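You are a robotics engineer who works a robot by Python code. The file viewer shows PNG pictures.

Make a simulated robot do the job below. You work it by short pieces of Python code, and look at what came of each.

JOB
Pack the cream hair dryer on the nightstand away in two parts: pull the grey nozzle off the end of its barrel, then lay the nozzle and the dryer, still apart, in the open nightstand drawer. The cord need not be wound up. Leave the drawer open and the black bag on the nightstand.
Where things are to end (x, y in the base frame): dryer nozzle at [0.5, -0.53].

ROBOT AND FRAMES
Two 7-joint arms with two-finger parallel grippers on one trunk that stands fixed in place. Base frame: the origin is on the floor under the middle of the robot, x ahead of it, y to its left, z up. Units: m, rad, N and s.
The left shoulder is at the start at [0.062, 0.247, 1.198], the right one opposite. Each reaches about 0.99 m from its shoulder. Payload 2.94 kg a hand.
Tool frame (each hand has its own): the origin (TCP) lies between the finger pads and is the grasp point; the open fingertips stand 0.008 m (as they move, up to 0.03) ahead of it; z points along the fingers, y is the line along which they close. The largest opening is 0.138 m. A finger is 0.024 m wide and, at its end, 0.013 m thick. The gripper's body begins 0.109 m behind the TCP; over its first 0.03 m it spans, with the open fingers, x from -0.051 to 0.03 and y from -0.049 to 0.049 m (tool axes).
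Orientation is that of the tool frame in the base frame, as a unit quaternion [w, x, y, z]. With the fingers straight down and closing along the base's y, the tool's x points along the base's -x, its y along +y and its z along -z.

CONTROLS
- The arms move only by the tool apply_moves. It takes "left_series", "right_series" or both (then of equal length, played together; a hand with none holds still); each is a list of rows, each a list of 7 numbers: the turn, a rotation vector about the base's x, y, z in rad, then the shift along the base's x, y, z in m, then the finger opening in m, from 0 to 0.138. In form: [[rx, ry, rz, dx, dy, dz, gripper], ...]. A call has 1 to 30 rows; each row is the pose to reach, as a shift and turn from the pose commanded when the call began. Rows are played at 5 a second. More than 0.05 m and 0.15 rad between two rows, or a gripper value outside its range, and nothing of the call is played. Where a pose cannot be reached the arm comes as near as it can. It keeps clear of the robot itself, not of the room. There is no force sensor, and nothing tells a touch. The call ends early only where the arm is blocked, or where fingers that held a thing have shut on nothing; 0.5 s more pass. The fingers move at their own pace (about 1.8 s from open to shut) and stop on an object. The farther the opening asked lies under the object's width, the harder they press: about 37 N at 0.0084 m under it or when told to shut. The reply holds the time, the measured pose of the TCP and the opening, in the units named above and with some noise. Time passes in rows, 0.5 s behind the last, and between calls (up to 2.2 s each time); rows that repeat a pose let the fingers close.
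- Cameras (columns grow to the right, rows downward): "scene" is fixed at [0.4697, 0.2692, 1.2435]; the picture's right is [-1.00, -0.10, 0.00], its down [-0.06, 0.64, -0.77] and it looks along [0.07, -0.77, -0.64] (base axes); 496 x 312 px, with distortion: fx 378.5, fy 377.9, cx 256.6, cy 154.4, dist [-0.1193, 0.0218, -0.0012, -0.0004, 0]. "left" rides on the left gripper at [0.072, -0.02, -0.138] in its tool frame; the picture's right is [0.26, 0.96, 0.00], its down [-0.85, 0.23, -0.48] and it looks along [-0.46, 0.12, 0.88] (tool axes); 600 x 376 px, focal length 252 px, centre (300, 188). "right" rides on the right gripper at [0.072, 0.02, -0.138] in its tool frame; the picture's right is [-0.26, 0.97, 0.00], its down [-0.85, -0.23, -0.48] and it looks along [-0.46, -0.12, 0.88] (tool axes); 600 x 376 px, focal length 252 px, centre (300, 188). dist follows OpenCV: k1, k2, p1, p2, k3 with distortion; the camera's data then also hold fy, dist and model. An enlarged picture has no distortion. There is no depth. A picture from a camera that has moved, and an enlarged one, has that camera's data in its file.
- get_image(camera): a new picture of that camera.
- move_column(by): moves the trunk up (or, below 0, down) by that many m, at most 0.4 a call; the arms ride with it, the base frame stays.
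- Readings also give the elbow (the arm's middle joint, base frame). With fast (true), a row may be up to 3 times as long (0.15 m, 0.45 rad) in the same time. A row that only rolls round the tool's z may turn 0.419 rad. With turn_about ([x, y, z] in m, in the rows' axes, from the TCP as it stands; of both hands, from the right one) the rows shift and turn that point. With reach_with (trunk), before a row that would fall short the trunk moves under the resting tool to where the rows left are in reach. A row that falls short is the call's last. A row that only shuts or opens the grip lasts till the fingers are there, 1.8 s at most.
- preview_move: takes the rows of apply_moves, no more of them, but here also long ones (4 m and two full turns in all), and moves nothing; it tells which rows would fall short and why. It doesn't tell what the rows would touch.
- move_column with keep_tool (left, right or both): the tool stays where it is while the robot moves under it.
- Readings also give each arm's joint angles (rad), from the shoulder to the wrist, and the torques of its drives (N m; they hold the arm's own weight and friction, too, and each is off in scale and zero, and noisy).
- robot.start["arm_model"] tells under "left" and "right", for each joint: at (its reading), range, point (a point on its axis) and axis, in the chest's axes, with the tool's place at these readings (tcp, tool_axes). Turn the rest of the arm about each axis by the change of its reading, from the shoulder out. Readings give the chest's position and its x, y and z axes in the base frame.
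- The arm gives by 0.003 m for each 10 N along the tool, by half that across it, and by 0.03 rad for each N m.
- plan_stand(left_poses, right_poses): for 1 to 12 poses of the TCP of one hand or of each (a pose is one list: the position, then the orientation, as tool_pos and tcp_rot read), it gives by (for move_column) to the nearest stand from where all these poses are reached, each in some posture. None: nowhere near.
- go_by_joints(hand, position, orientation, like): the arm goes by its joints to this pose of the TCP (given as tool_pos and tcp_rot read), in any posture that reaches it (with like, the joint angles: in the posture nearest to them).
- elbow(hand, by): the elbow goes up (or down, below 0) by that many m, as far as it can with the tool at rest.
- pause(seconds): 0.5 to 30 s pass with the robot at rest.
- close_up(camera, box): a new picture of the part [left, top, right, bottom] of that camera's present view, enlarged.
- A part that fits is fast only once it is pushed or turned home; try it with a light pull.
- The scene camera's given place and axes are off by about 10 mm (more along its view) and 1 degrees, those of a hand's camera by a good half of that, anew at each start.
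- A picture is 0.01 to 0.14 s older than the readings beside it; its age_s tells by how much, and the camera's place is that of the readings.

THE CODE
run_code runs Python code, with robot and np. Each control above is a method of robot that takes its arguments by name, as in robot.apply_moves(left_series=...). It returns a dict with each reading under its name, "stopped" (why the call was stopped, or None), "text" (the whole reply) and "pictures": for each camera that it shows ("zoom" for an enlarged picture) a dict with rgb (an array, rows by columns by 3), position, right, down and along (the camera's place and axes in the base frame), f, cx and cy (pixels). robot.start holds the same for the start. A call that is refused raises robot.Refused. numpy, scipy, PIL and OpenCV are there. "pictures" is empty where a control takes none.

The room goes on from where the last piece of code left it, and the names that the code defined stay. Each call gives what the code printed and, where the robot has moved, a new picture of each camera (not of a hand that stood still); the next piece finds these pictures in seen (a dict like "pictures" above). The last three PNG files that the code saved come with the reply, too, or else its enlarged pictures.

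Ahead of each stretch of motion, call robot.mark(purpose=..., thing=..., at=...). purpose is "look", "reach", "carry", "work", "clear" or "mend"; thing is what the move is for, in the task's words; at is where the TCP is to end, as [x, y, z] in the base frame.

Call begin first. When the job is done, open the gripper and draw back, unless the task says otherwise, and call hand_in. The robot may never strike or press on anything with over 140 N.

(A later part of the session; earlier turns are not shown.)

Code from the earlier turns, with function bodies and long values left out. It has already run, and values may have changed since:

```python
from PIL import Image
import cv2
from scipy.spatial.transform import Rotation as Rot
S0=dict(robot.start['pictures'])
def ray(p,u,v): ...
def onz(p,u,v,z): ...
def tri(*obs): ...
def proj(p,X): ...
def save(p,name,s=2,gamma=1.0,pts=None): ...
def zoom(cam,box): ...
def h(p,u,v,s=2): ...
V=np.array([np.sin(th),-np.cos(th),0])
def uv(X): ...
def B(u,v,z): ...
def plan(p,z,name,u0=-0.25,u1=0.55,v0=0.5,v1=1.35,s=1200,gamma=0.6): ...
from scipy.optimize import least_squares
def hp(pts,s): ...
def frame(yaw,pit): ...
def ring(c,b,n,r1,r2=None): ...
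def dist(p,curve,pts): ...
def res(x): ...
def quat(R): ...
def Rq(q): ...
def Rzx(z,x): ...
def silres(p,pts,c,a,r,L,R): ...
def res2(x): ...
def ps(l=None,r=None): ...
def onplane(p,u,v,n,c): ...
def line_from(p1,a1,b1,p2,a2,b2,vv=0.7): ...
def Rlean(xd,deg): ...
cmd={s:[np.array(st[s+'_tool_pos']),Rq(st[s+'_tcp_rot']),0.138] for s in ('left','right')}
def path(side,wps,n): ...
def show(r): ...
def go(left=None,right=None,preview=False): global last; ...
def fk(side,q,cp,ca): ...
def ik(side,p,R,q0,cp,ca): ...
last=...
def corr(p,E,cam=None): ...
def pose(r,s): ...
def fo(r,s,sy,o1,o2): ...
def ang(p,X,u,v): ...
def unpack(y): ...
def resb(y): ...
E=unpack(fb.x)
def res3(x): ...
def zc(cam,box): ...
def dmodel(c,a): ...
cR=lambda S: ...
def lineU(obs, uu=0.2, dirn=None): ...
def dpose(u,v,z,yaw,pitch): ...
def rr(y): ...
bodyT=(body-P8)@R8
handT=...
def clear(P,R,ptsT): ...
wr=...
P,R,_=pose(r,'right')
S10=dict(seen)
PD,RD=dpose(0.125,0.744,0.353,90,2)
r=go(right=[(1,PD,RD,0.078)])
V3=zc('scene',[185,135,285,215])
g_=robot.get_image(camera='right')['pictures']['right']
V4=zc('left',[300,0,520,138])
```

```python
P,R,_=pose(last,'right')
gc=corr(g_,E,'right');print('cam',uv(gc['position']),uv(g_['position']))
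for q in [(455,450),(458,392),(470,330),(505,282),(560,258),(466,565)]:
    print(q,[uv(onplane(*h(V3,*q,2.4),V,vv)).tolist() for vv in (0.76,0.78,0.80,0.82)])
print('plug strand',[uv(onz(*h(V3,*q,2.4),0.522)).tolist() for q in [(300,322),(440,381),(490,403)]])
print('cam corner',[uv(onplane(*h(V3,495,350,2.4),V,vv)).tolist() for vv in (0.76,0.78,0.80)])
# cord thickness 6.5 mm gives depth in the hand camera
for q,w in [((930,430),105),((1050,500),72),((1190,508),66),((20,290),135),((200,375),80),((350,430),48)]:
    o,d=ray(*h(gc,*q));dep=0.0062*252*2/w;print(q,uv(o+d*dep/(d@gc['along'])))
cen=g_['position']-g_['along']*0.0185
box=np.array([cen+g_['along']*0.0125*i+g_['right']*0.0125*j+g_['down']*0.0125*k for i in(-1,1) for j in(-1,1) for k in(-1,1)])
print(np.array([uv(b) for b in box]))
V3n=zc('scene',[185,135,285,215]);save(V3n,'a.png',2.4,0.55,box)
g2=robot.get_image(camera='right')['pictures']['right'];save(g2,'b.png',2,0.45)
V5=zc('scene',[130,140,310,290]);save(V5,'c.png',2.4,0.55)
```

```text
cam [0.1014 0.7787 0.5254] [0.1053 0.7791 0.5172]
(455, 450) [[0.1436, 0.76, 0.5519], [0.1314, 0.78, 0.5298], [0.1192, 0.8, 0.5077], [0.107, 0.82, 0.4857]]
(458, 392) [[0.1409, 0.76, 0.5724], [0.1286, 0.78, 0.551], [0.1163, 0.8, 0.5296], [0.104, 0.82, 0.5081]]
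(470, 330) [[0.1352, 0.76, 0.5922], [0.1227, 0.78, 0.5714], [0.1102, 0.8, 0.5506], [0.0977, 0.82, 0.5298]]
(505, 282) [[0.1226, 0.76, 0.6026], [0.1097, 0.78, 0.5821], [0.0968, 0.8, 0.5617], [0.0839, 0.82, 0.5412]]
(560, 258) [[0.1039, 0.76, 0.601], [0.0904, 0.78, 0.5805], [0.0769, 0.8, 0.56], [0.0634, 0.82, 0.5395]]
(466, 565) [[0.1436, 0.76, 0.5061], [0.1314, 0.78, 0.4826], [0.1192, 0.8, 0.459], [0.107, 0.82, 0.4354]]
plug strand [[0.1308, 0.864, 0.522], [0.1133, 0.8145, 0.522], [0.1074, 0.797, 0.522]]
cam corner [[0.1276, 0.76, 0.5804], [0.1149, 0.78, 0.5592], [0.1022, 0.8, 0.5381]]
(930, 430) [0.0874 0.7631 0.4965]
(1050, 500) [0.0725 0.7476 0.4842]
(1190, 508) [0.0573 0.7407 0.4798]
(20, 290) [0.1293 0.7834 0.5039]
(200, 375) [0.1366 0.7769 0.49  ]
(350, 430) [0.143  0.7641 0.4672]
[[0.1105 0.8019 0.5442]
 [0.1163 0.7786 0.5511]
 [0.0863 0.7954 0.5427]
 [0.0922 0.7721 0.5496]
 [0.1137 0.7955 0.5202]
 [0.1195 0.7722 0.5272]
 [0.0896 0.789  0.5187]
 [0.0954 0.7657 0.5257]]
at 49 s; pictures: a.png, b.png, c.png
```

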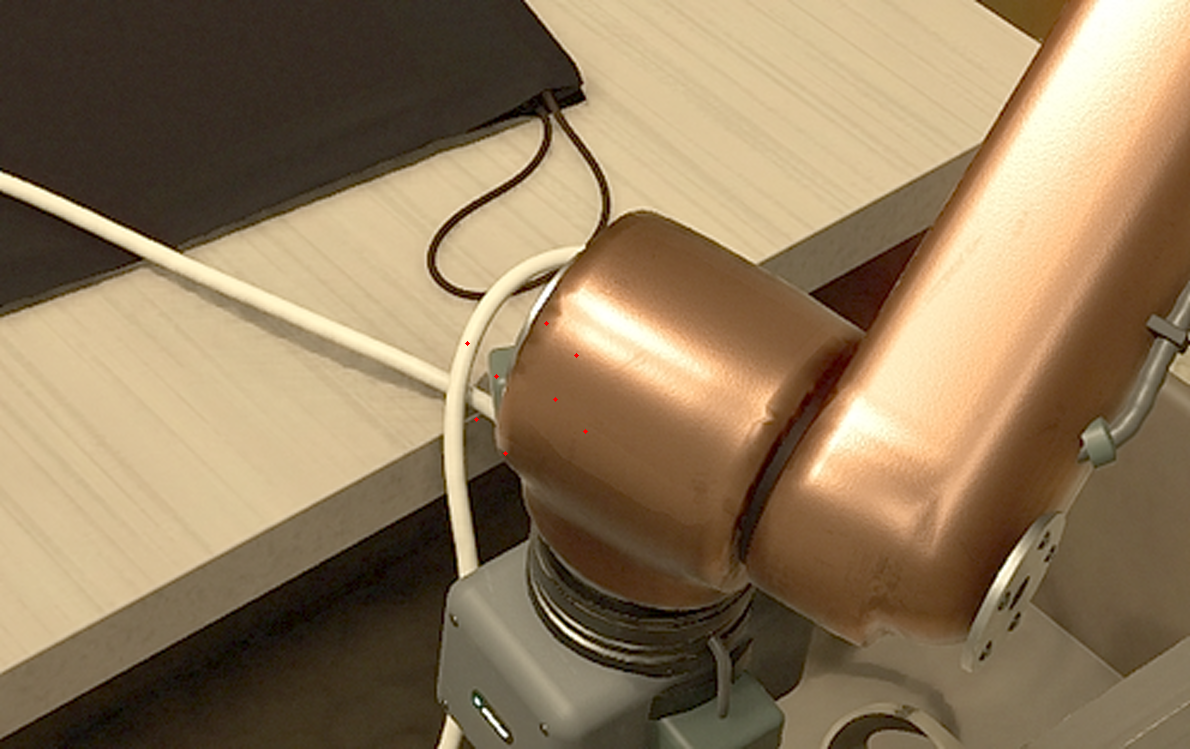

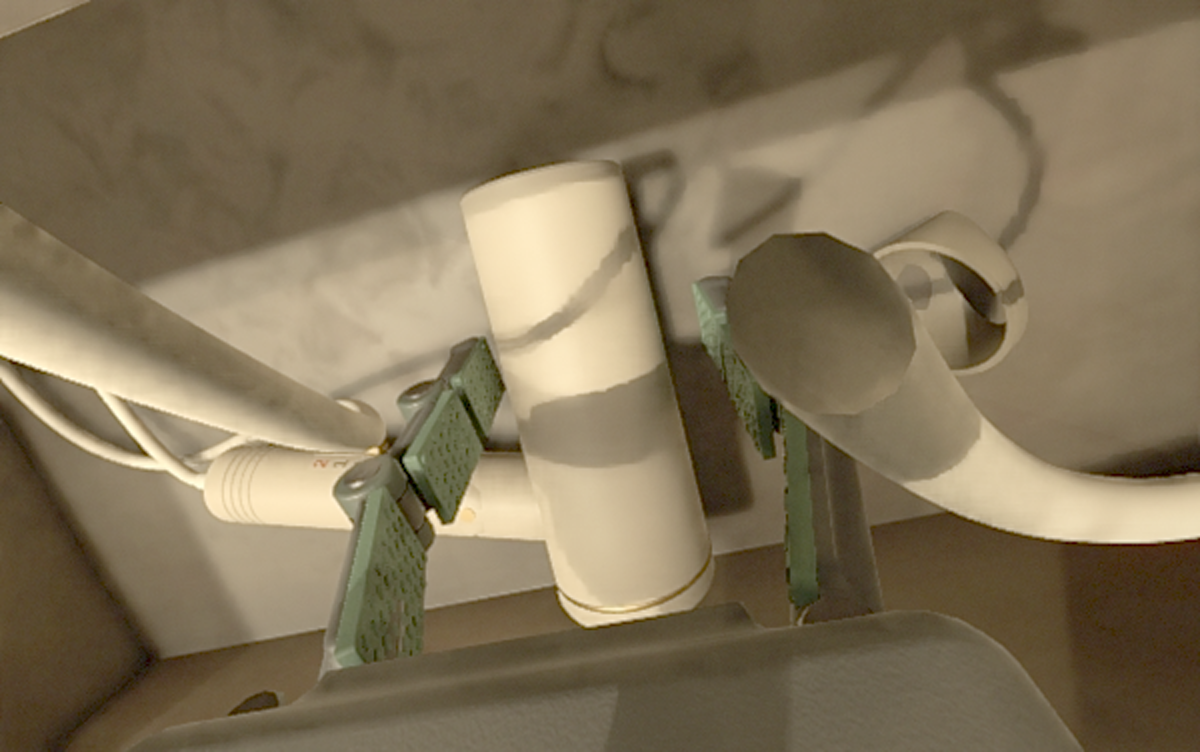

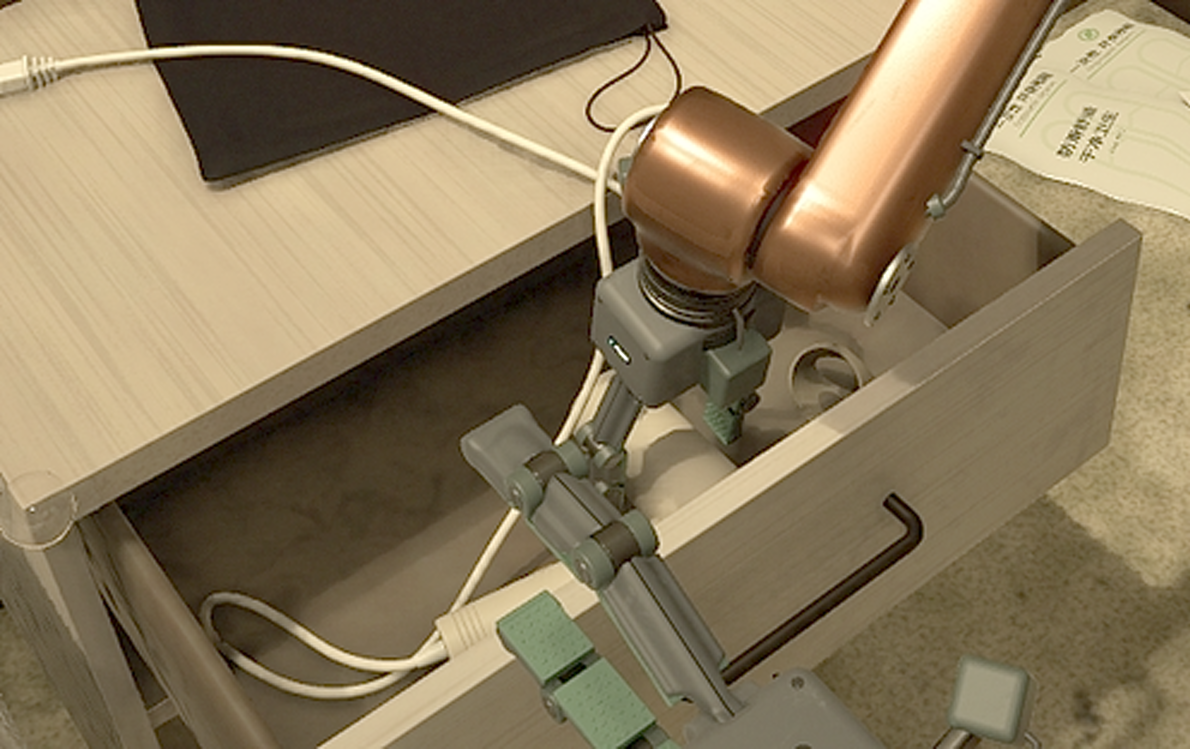

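```python
R21=Rlean(V,21)
wr=[(3,B(0.127,0.731,0.394),R21,0.078),(6,B(0.127,0.703,0.46),R21,0.078)]
fingT=np.vstack([handT,[[0.013,0,0.027],[-0.013,0,0.027],[-0.016,0,-0.08]]])
for row in path('right',wr,6):
    P=cmd['right'][0]+row[3:6];R=Rot.from_rotvec(row[:3]).as_matrix()@cmd['right'][1]
    print(uv(P),clear(P,R,fingT),uv(P+R@[0.092,0.02,-0.167]))
t=robot.preview_move(right_series=path('right',wr,6).tolist())['text'];print(t)
if 'every row' in t:
    robot.mark(purpose='clear',thing='hair dryer',at=B(0.10,0.65,0.66).tolist())
    r=go(right=wr)
    V5=zc('scene',[130,110,330,280]);save(V5,'c.png',2.4,0.55)
```

```text
[0.1254 0.7394 0.3709] [0.0251 0.0365 0.0289 0.0164] [0.1054 0.7848 0.556 ]
[0.1262 0.7357 0.3812] [0.0435 0.0297 0.0213 0.0264] [0.1062 0.7686 0.569 ]
[0.127 0.731 0.394] [0.0598 0.0224 0.0237 0.0391] [0.107  0.757  0.5829]
[0.1273 0.7216 0.4168] [0.082  0.0227 0.0446 0.062 ] [0.1073 0.7476 0.6057]
[0.1272 0.7092 0.4458] [0.0894 0.0475 0.0502 0.0909] [0.1072 0.7352 0.6346]
[0.127 0.703 0.46 ] [0.0921 0.0555 0.0498 0.1051] [0.107  0.729  0.6489]
every row is in reach
t 50.2 stopped None
left [ 0.5996 -0.1361  0.6613] uv [0.3314 0.5179 0.6613] err [-0.0005  0.0024  0.0013] [-0.003  0.008  0.002] gap 0.099 
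  q [0.475, 0.175, -0.834, 2.182, -0.337, -0.576, 1.991] tau [9.35, -4.22, 1.68, 11.14, -1.16, 1.42, -0.08] elbow [0.2134, 0.2749, 0.4945]
right [ 0.583  -0.4106  0.4595] uv [0.1268 0.7017 0.4595] err [-0.001   0.0008 -0.0005] [ 0.003 -0.001 -0.001] gap 0.0782 
  q [1.007, 1.567, -1.223, 2.339, 0.712, -1.253, -1.031] tau [14.49, 11.89, 9.57, 3.27, -1.16, -0.36, -0.16] elbow [0.3138, -0.5981, 0.854]
chest [0.148, -0.0006, 0.8745] [-0.046, 0.688]
at 50 s; pictures: scene, right, c.png
```

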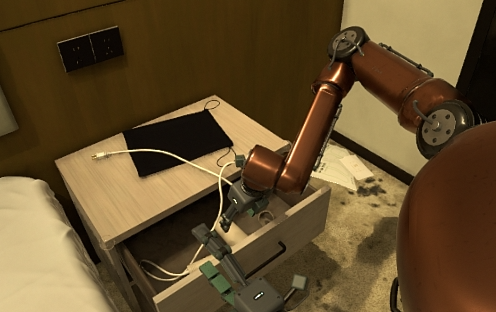

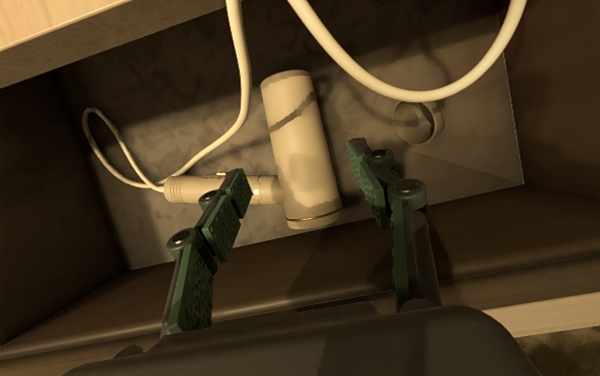

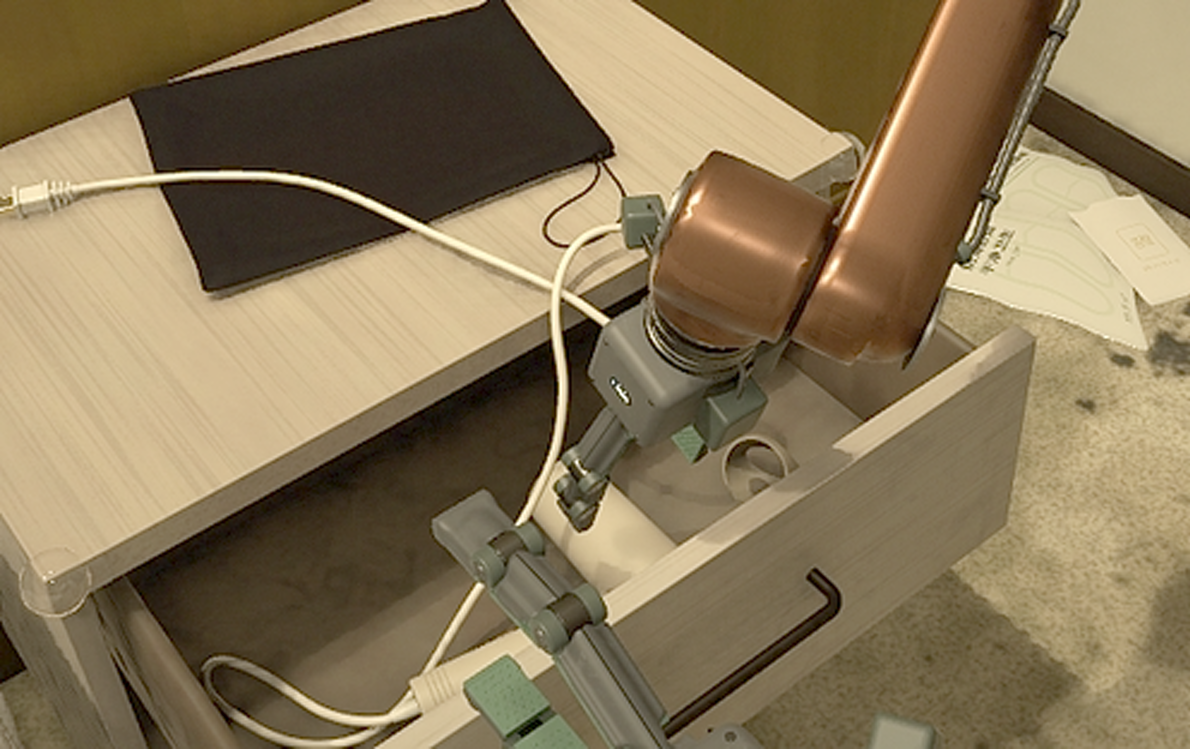

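```python
wr=[(2,B(0.13,0.682,0.505),Rlean(V,18),0.078),(4,B(0.13,0.675,0.58),Rlean(V,12),0.085),(8,B(0.11,0.685,0.70),Rlean(V,12),0.12)]
t=robot.preview_move(right_series=path('right',wr,8).tolist())['text'];print(t)
if 'every row' in t:
    robot.mark(purpose='clear',thing='hair dryer',at=wr[-1][1].tolist())
    r=go(right=wr)
    V5=zc('scene',[80,80,340,290]);save(V5,'c.png',2.4,0.55)
```

```text
every row is in reach
t 52.3 stopped None
left [ 0.5996 -0.1362  0.6614] uv [0.3313 0.518  0.6614] err [-0.0005  0.0023  0.0014] [-0.001  0.006  0.005] gap 0.099 
  q [0.475, 0.175, -0.834, 2.182, -0.337, -0.576, 1.991] tau [9.61, -3.53, 1.67, 10.82, -1.2, 1.38, -0.12] elbow [0.2134, 0.2749, 0.4945]
right [ 0.5575 -0.4097  0.6992] uv [0.1093 0.6832 0.6992] err [-0.0018  0.0008 -0.0008] [-0.001  0.002  0.004] gap 0.1198 
  q [1.372, 1.957, -0.853, 2.475, 1.644, -1.421, -1.37] tau [12.16, 8.73, 10.13, -2.95, -1.19, -0.12, -0.2] elbow [0.2439, -0.594, 0.994]
chest [0.148, -0.0006, 0.8745] [-0.046, 0.688]
at 52 s; pictures: scene, right, c.png
```

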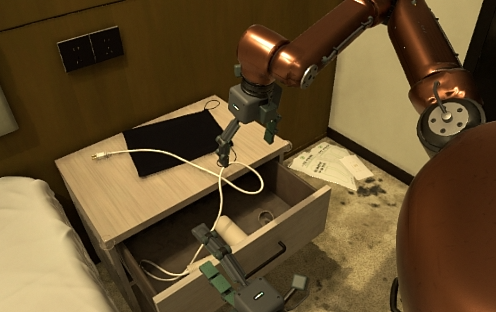

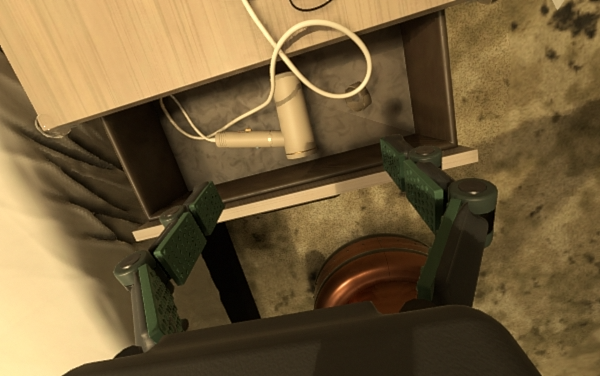

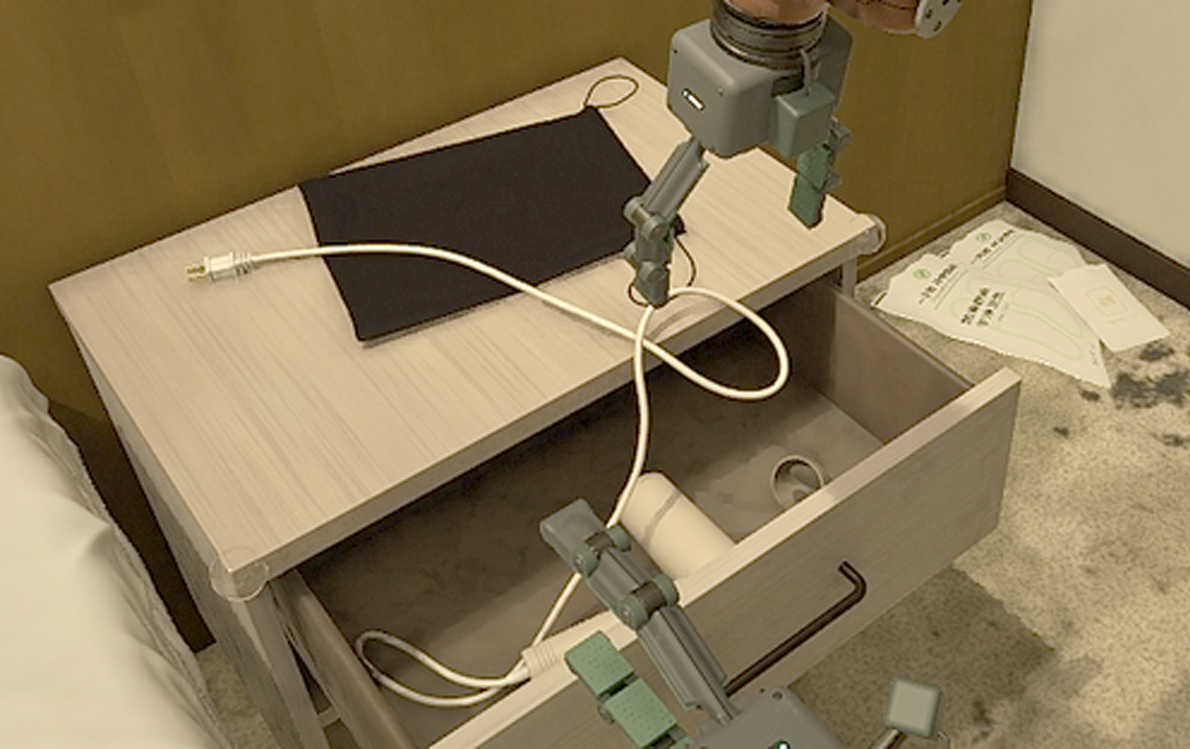

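```python
V6=zc('scene',[80,80,340,290]);save(V6,'a.png',2.4,0.55)
V7=zc('right',[200,50,400,176]);save(V7,'b.png',2,0.55,[[0.5,-0.53,0.343]])
rim=hp([(848,290),(868,254),(910,240),(960,256),(998,298),(1003,328),(980,358),(940,368),(890,350),(858,318)],2)
rim2=hp([(770,478),(778,460),(797,455),(816,465),(823,483),(777,500)],2.4)
def rn(y):
    a,b,n=frame(y[3],y[4]);c=ring(y[:3],b,n,0.0267);return np.r_[dist(cR(S10),c,rim),dist(V5,c,rim2)]
f=least_squares(rn,np.r_[0.516,-0.512,0.348,np.radians(230),-0.5],x_scale=0.01);a=frame(*f.x[3:])[0]
print(f.x[:3],np.degrees(f.x[3:]),np.abs(f.fun).max(),'centre',f.x[:3]+a*0.0145)
now=robot.get_image(camera='scene')['pictures']['scene']
Image.fromarray(cv2.resize((0.5*now['rgb']+0.5*S0['scene']['rgb']).astype('u1')[70:312,40:380],None,fx=3,fy=3,interpolation=cv2.INTER_CUBIC)).save('c.png')
```

```text
[ 0.51776365 -0.5105728   0.34483065] [243.53407584 -28.64712688] 1.1724270007673931 centre [ 0.51209254 -0.52196425  0.33787915]
at 52 s; pictures: a.png, b.png, c.png
```

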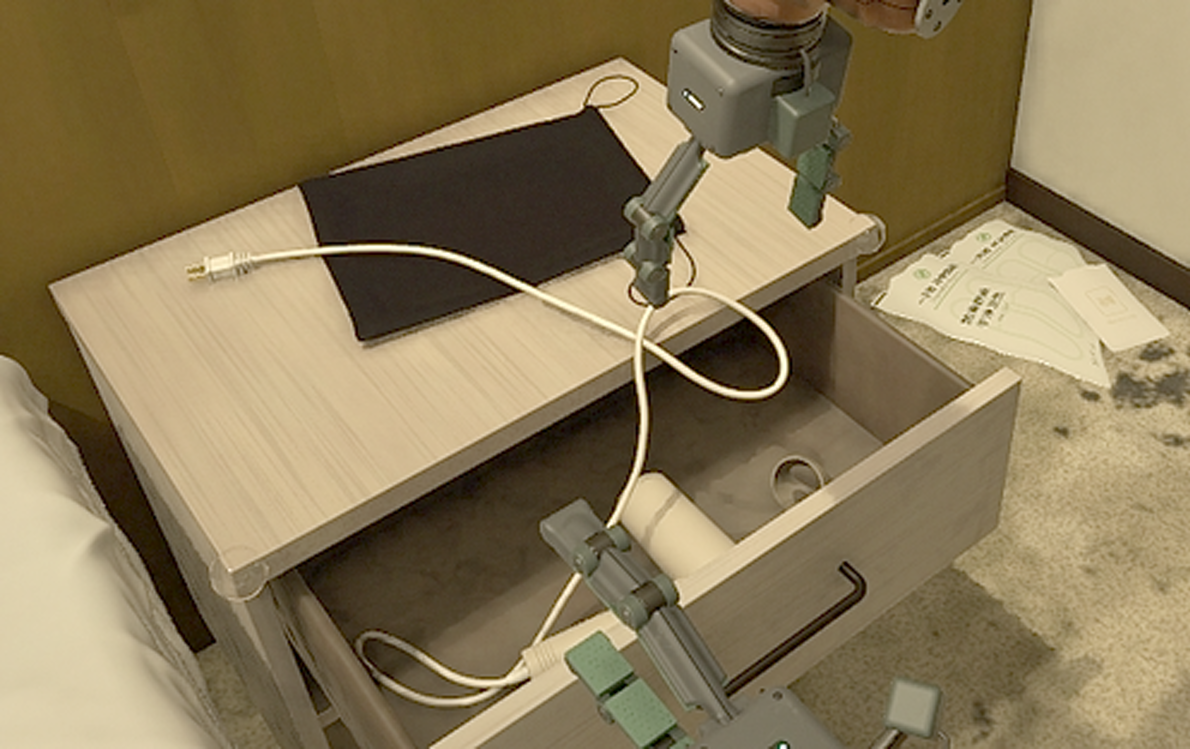

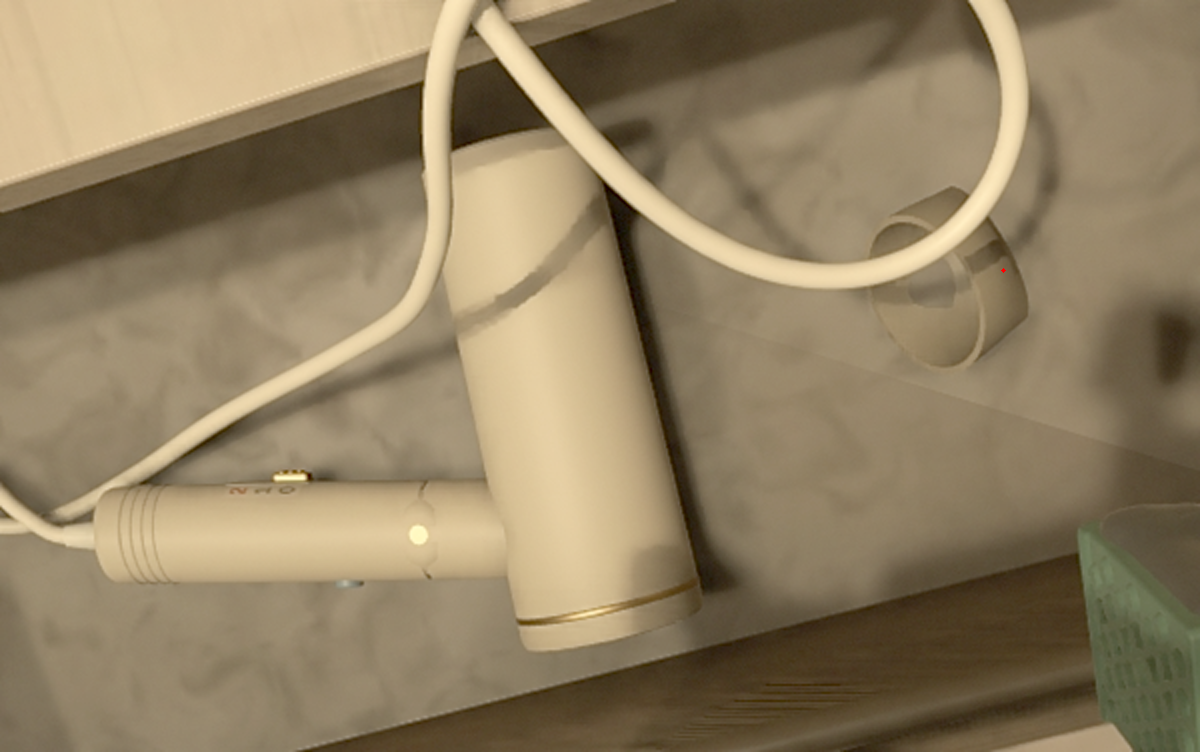

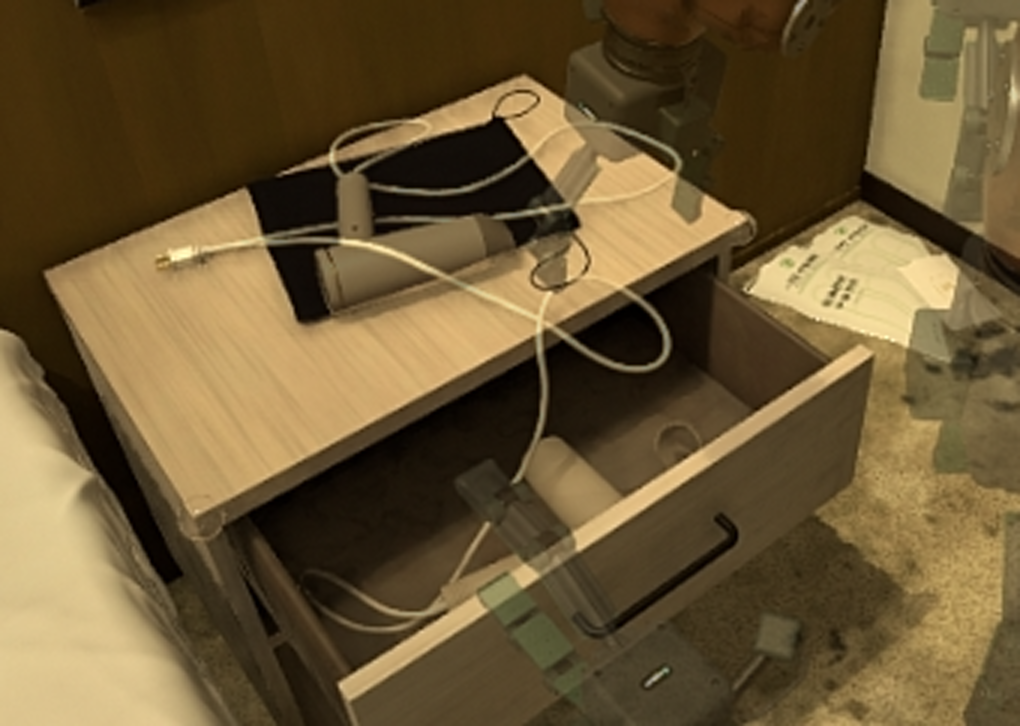

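Request:
hand_in()

```text
Handed in.
```

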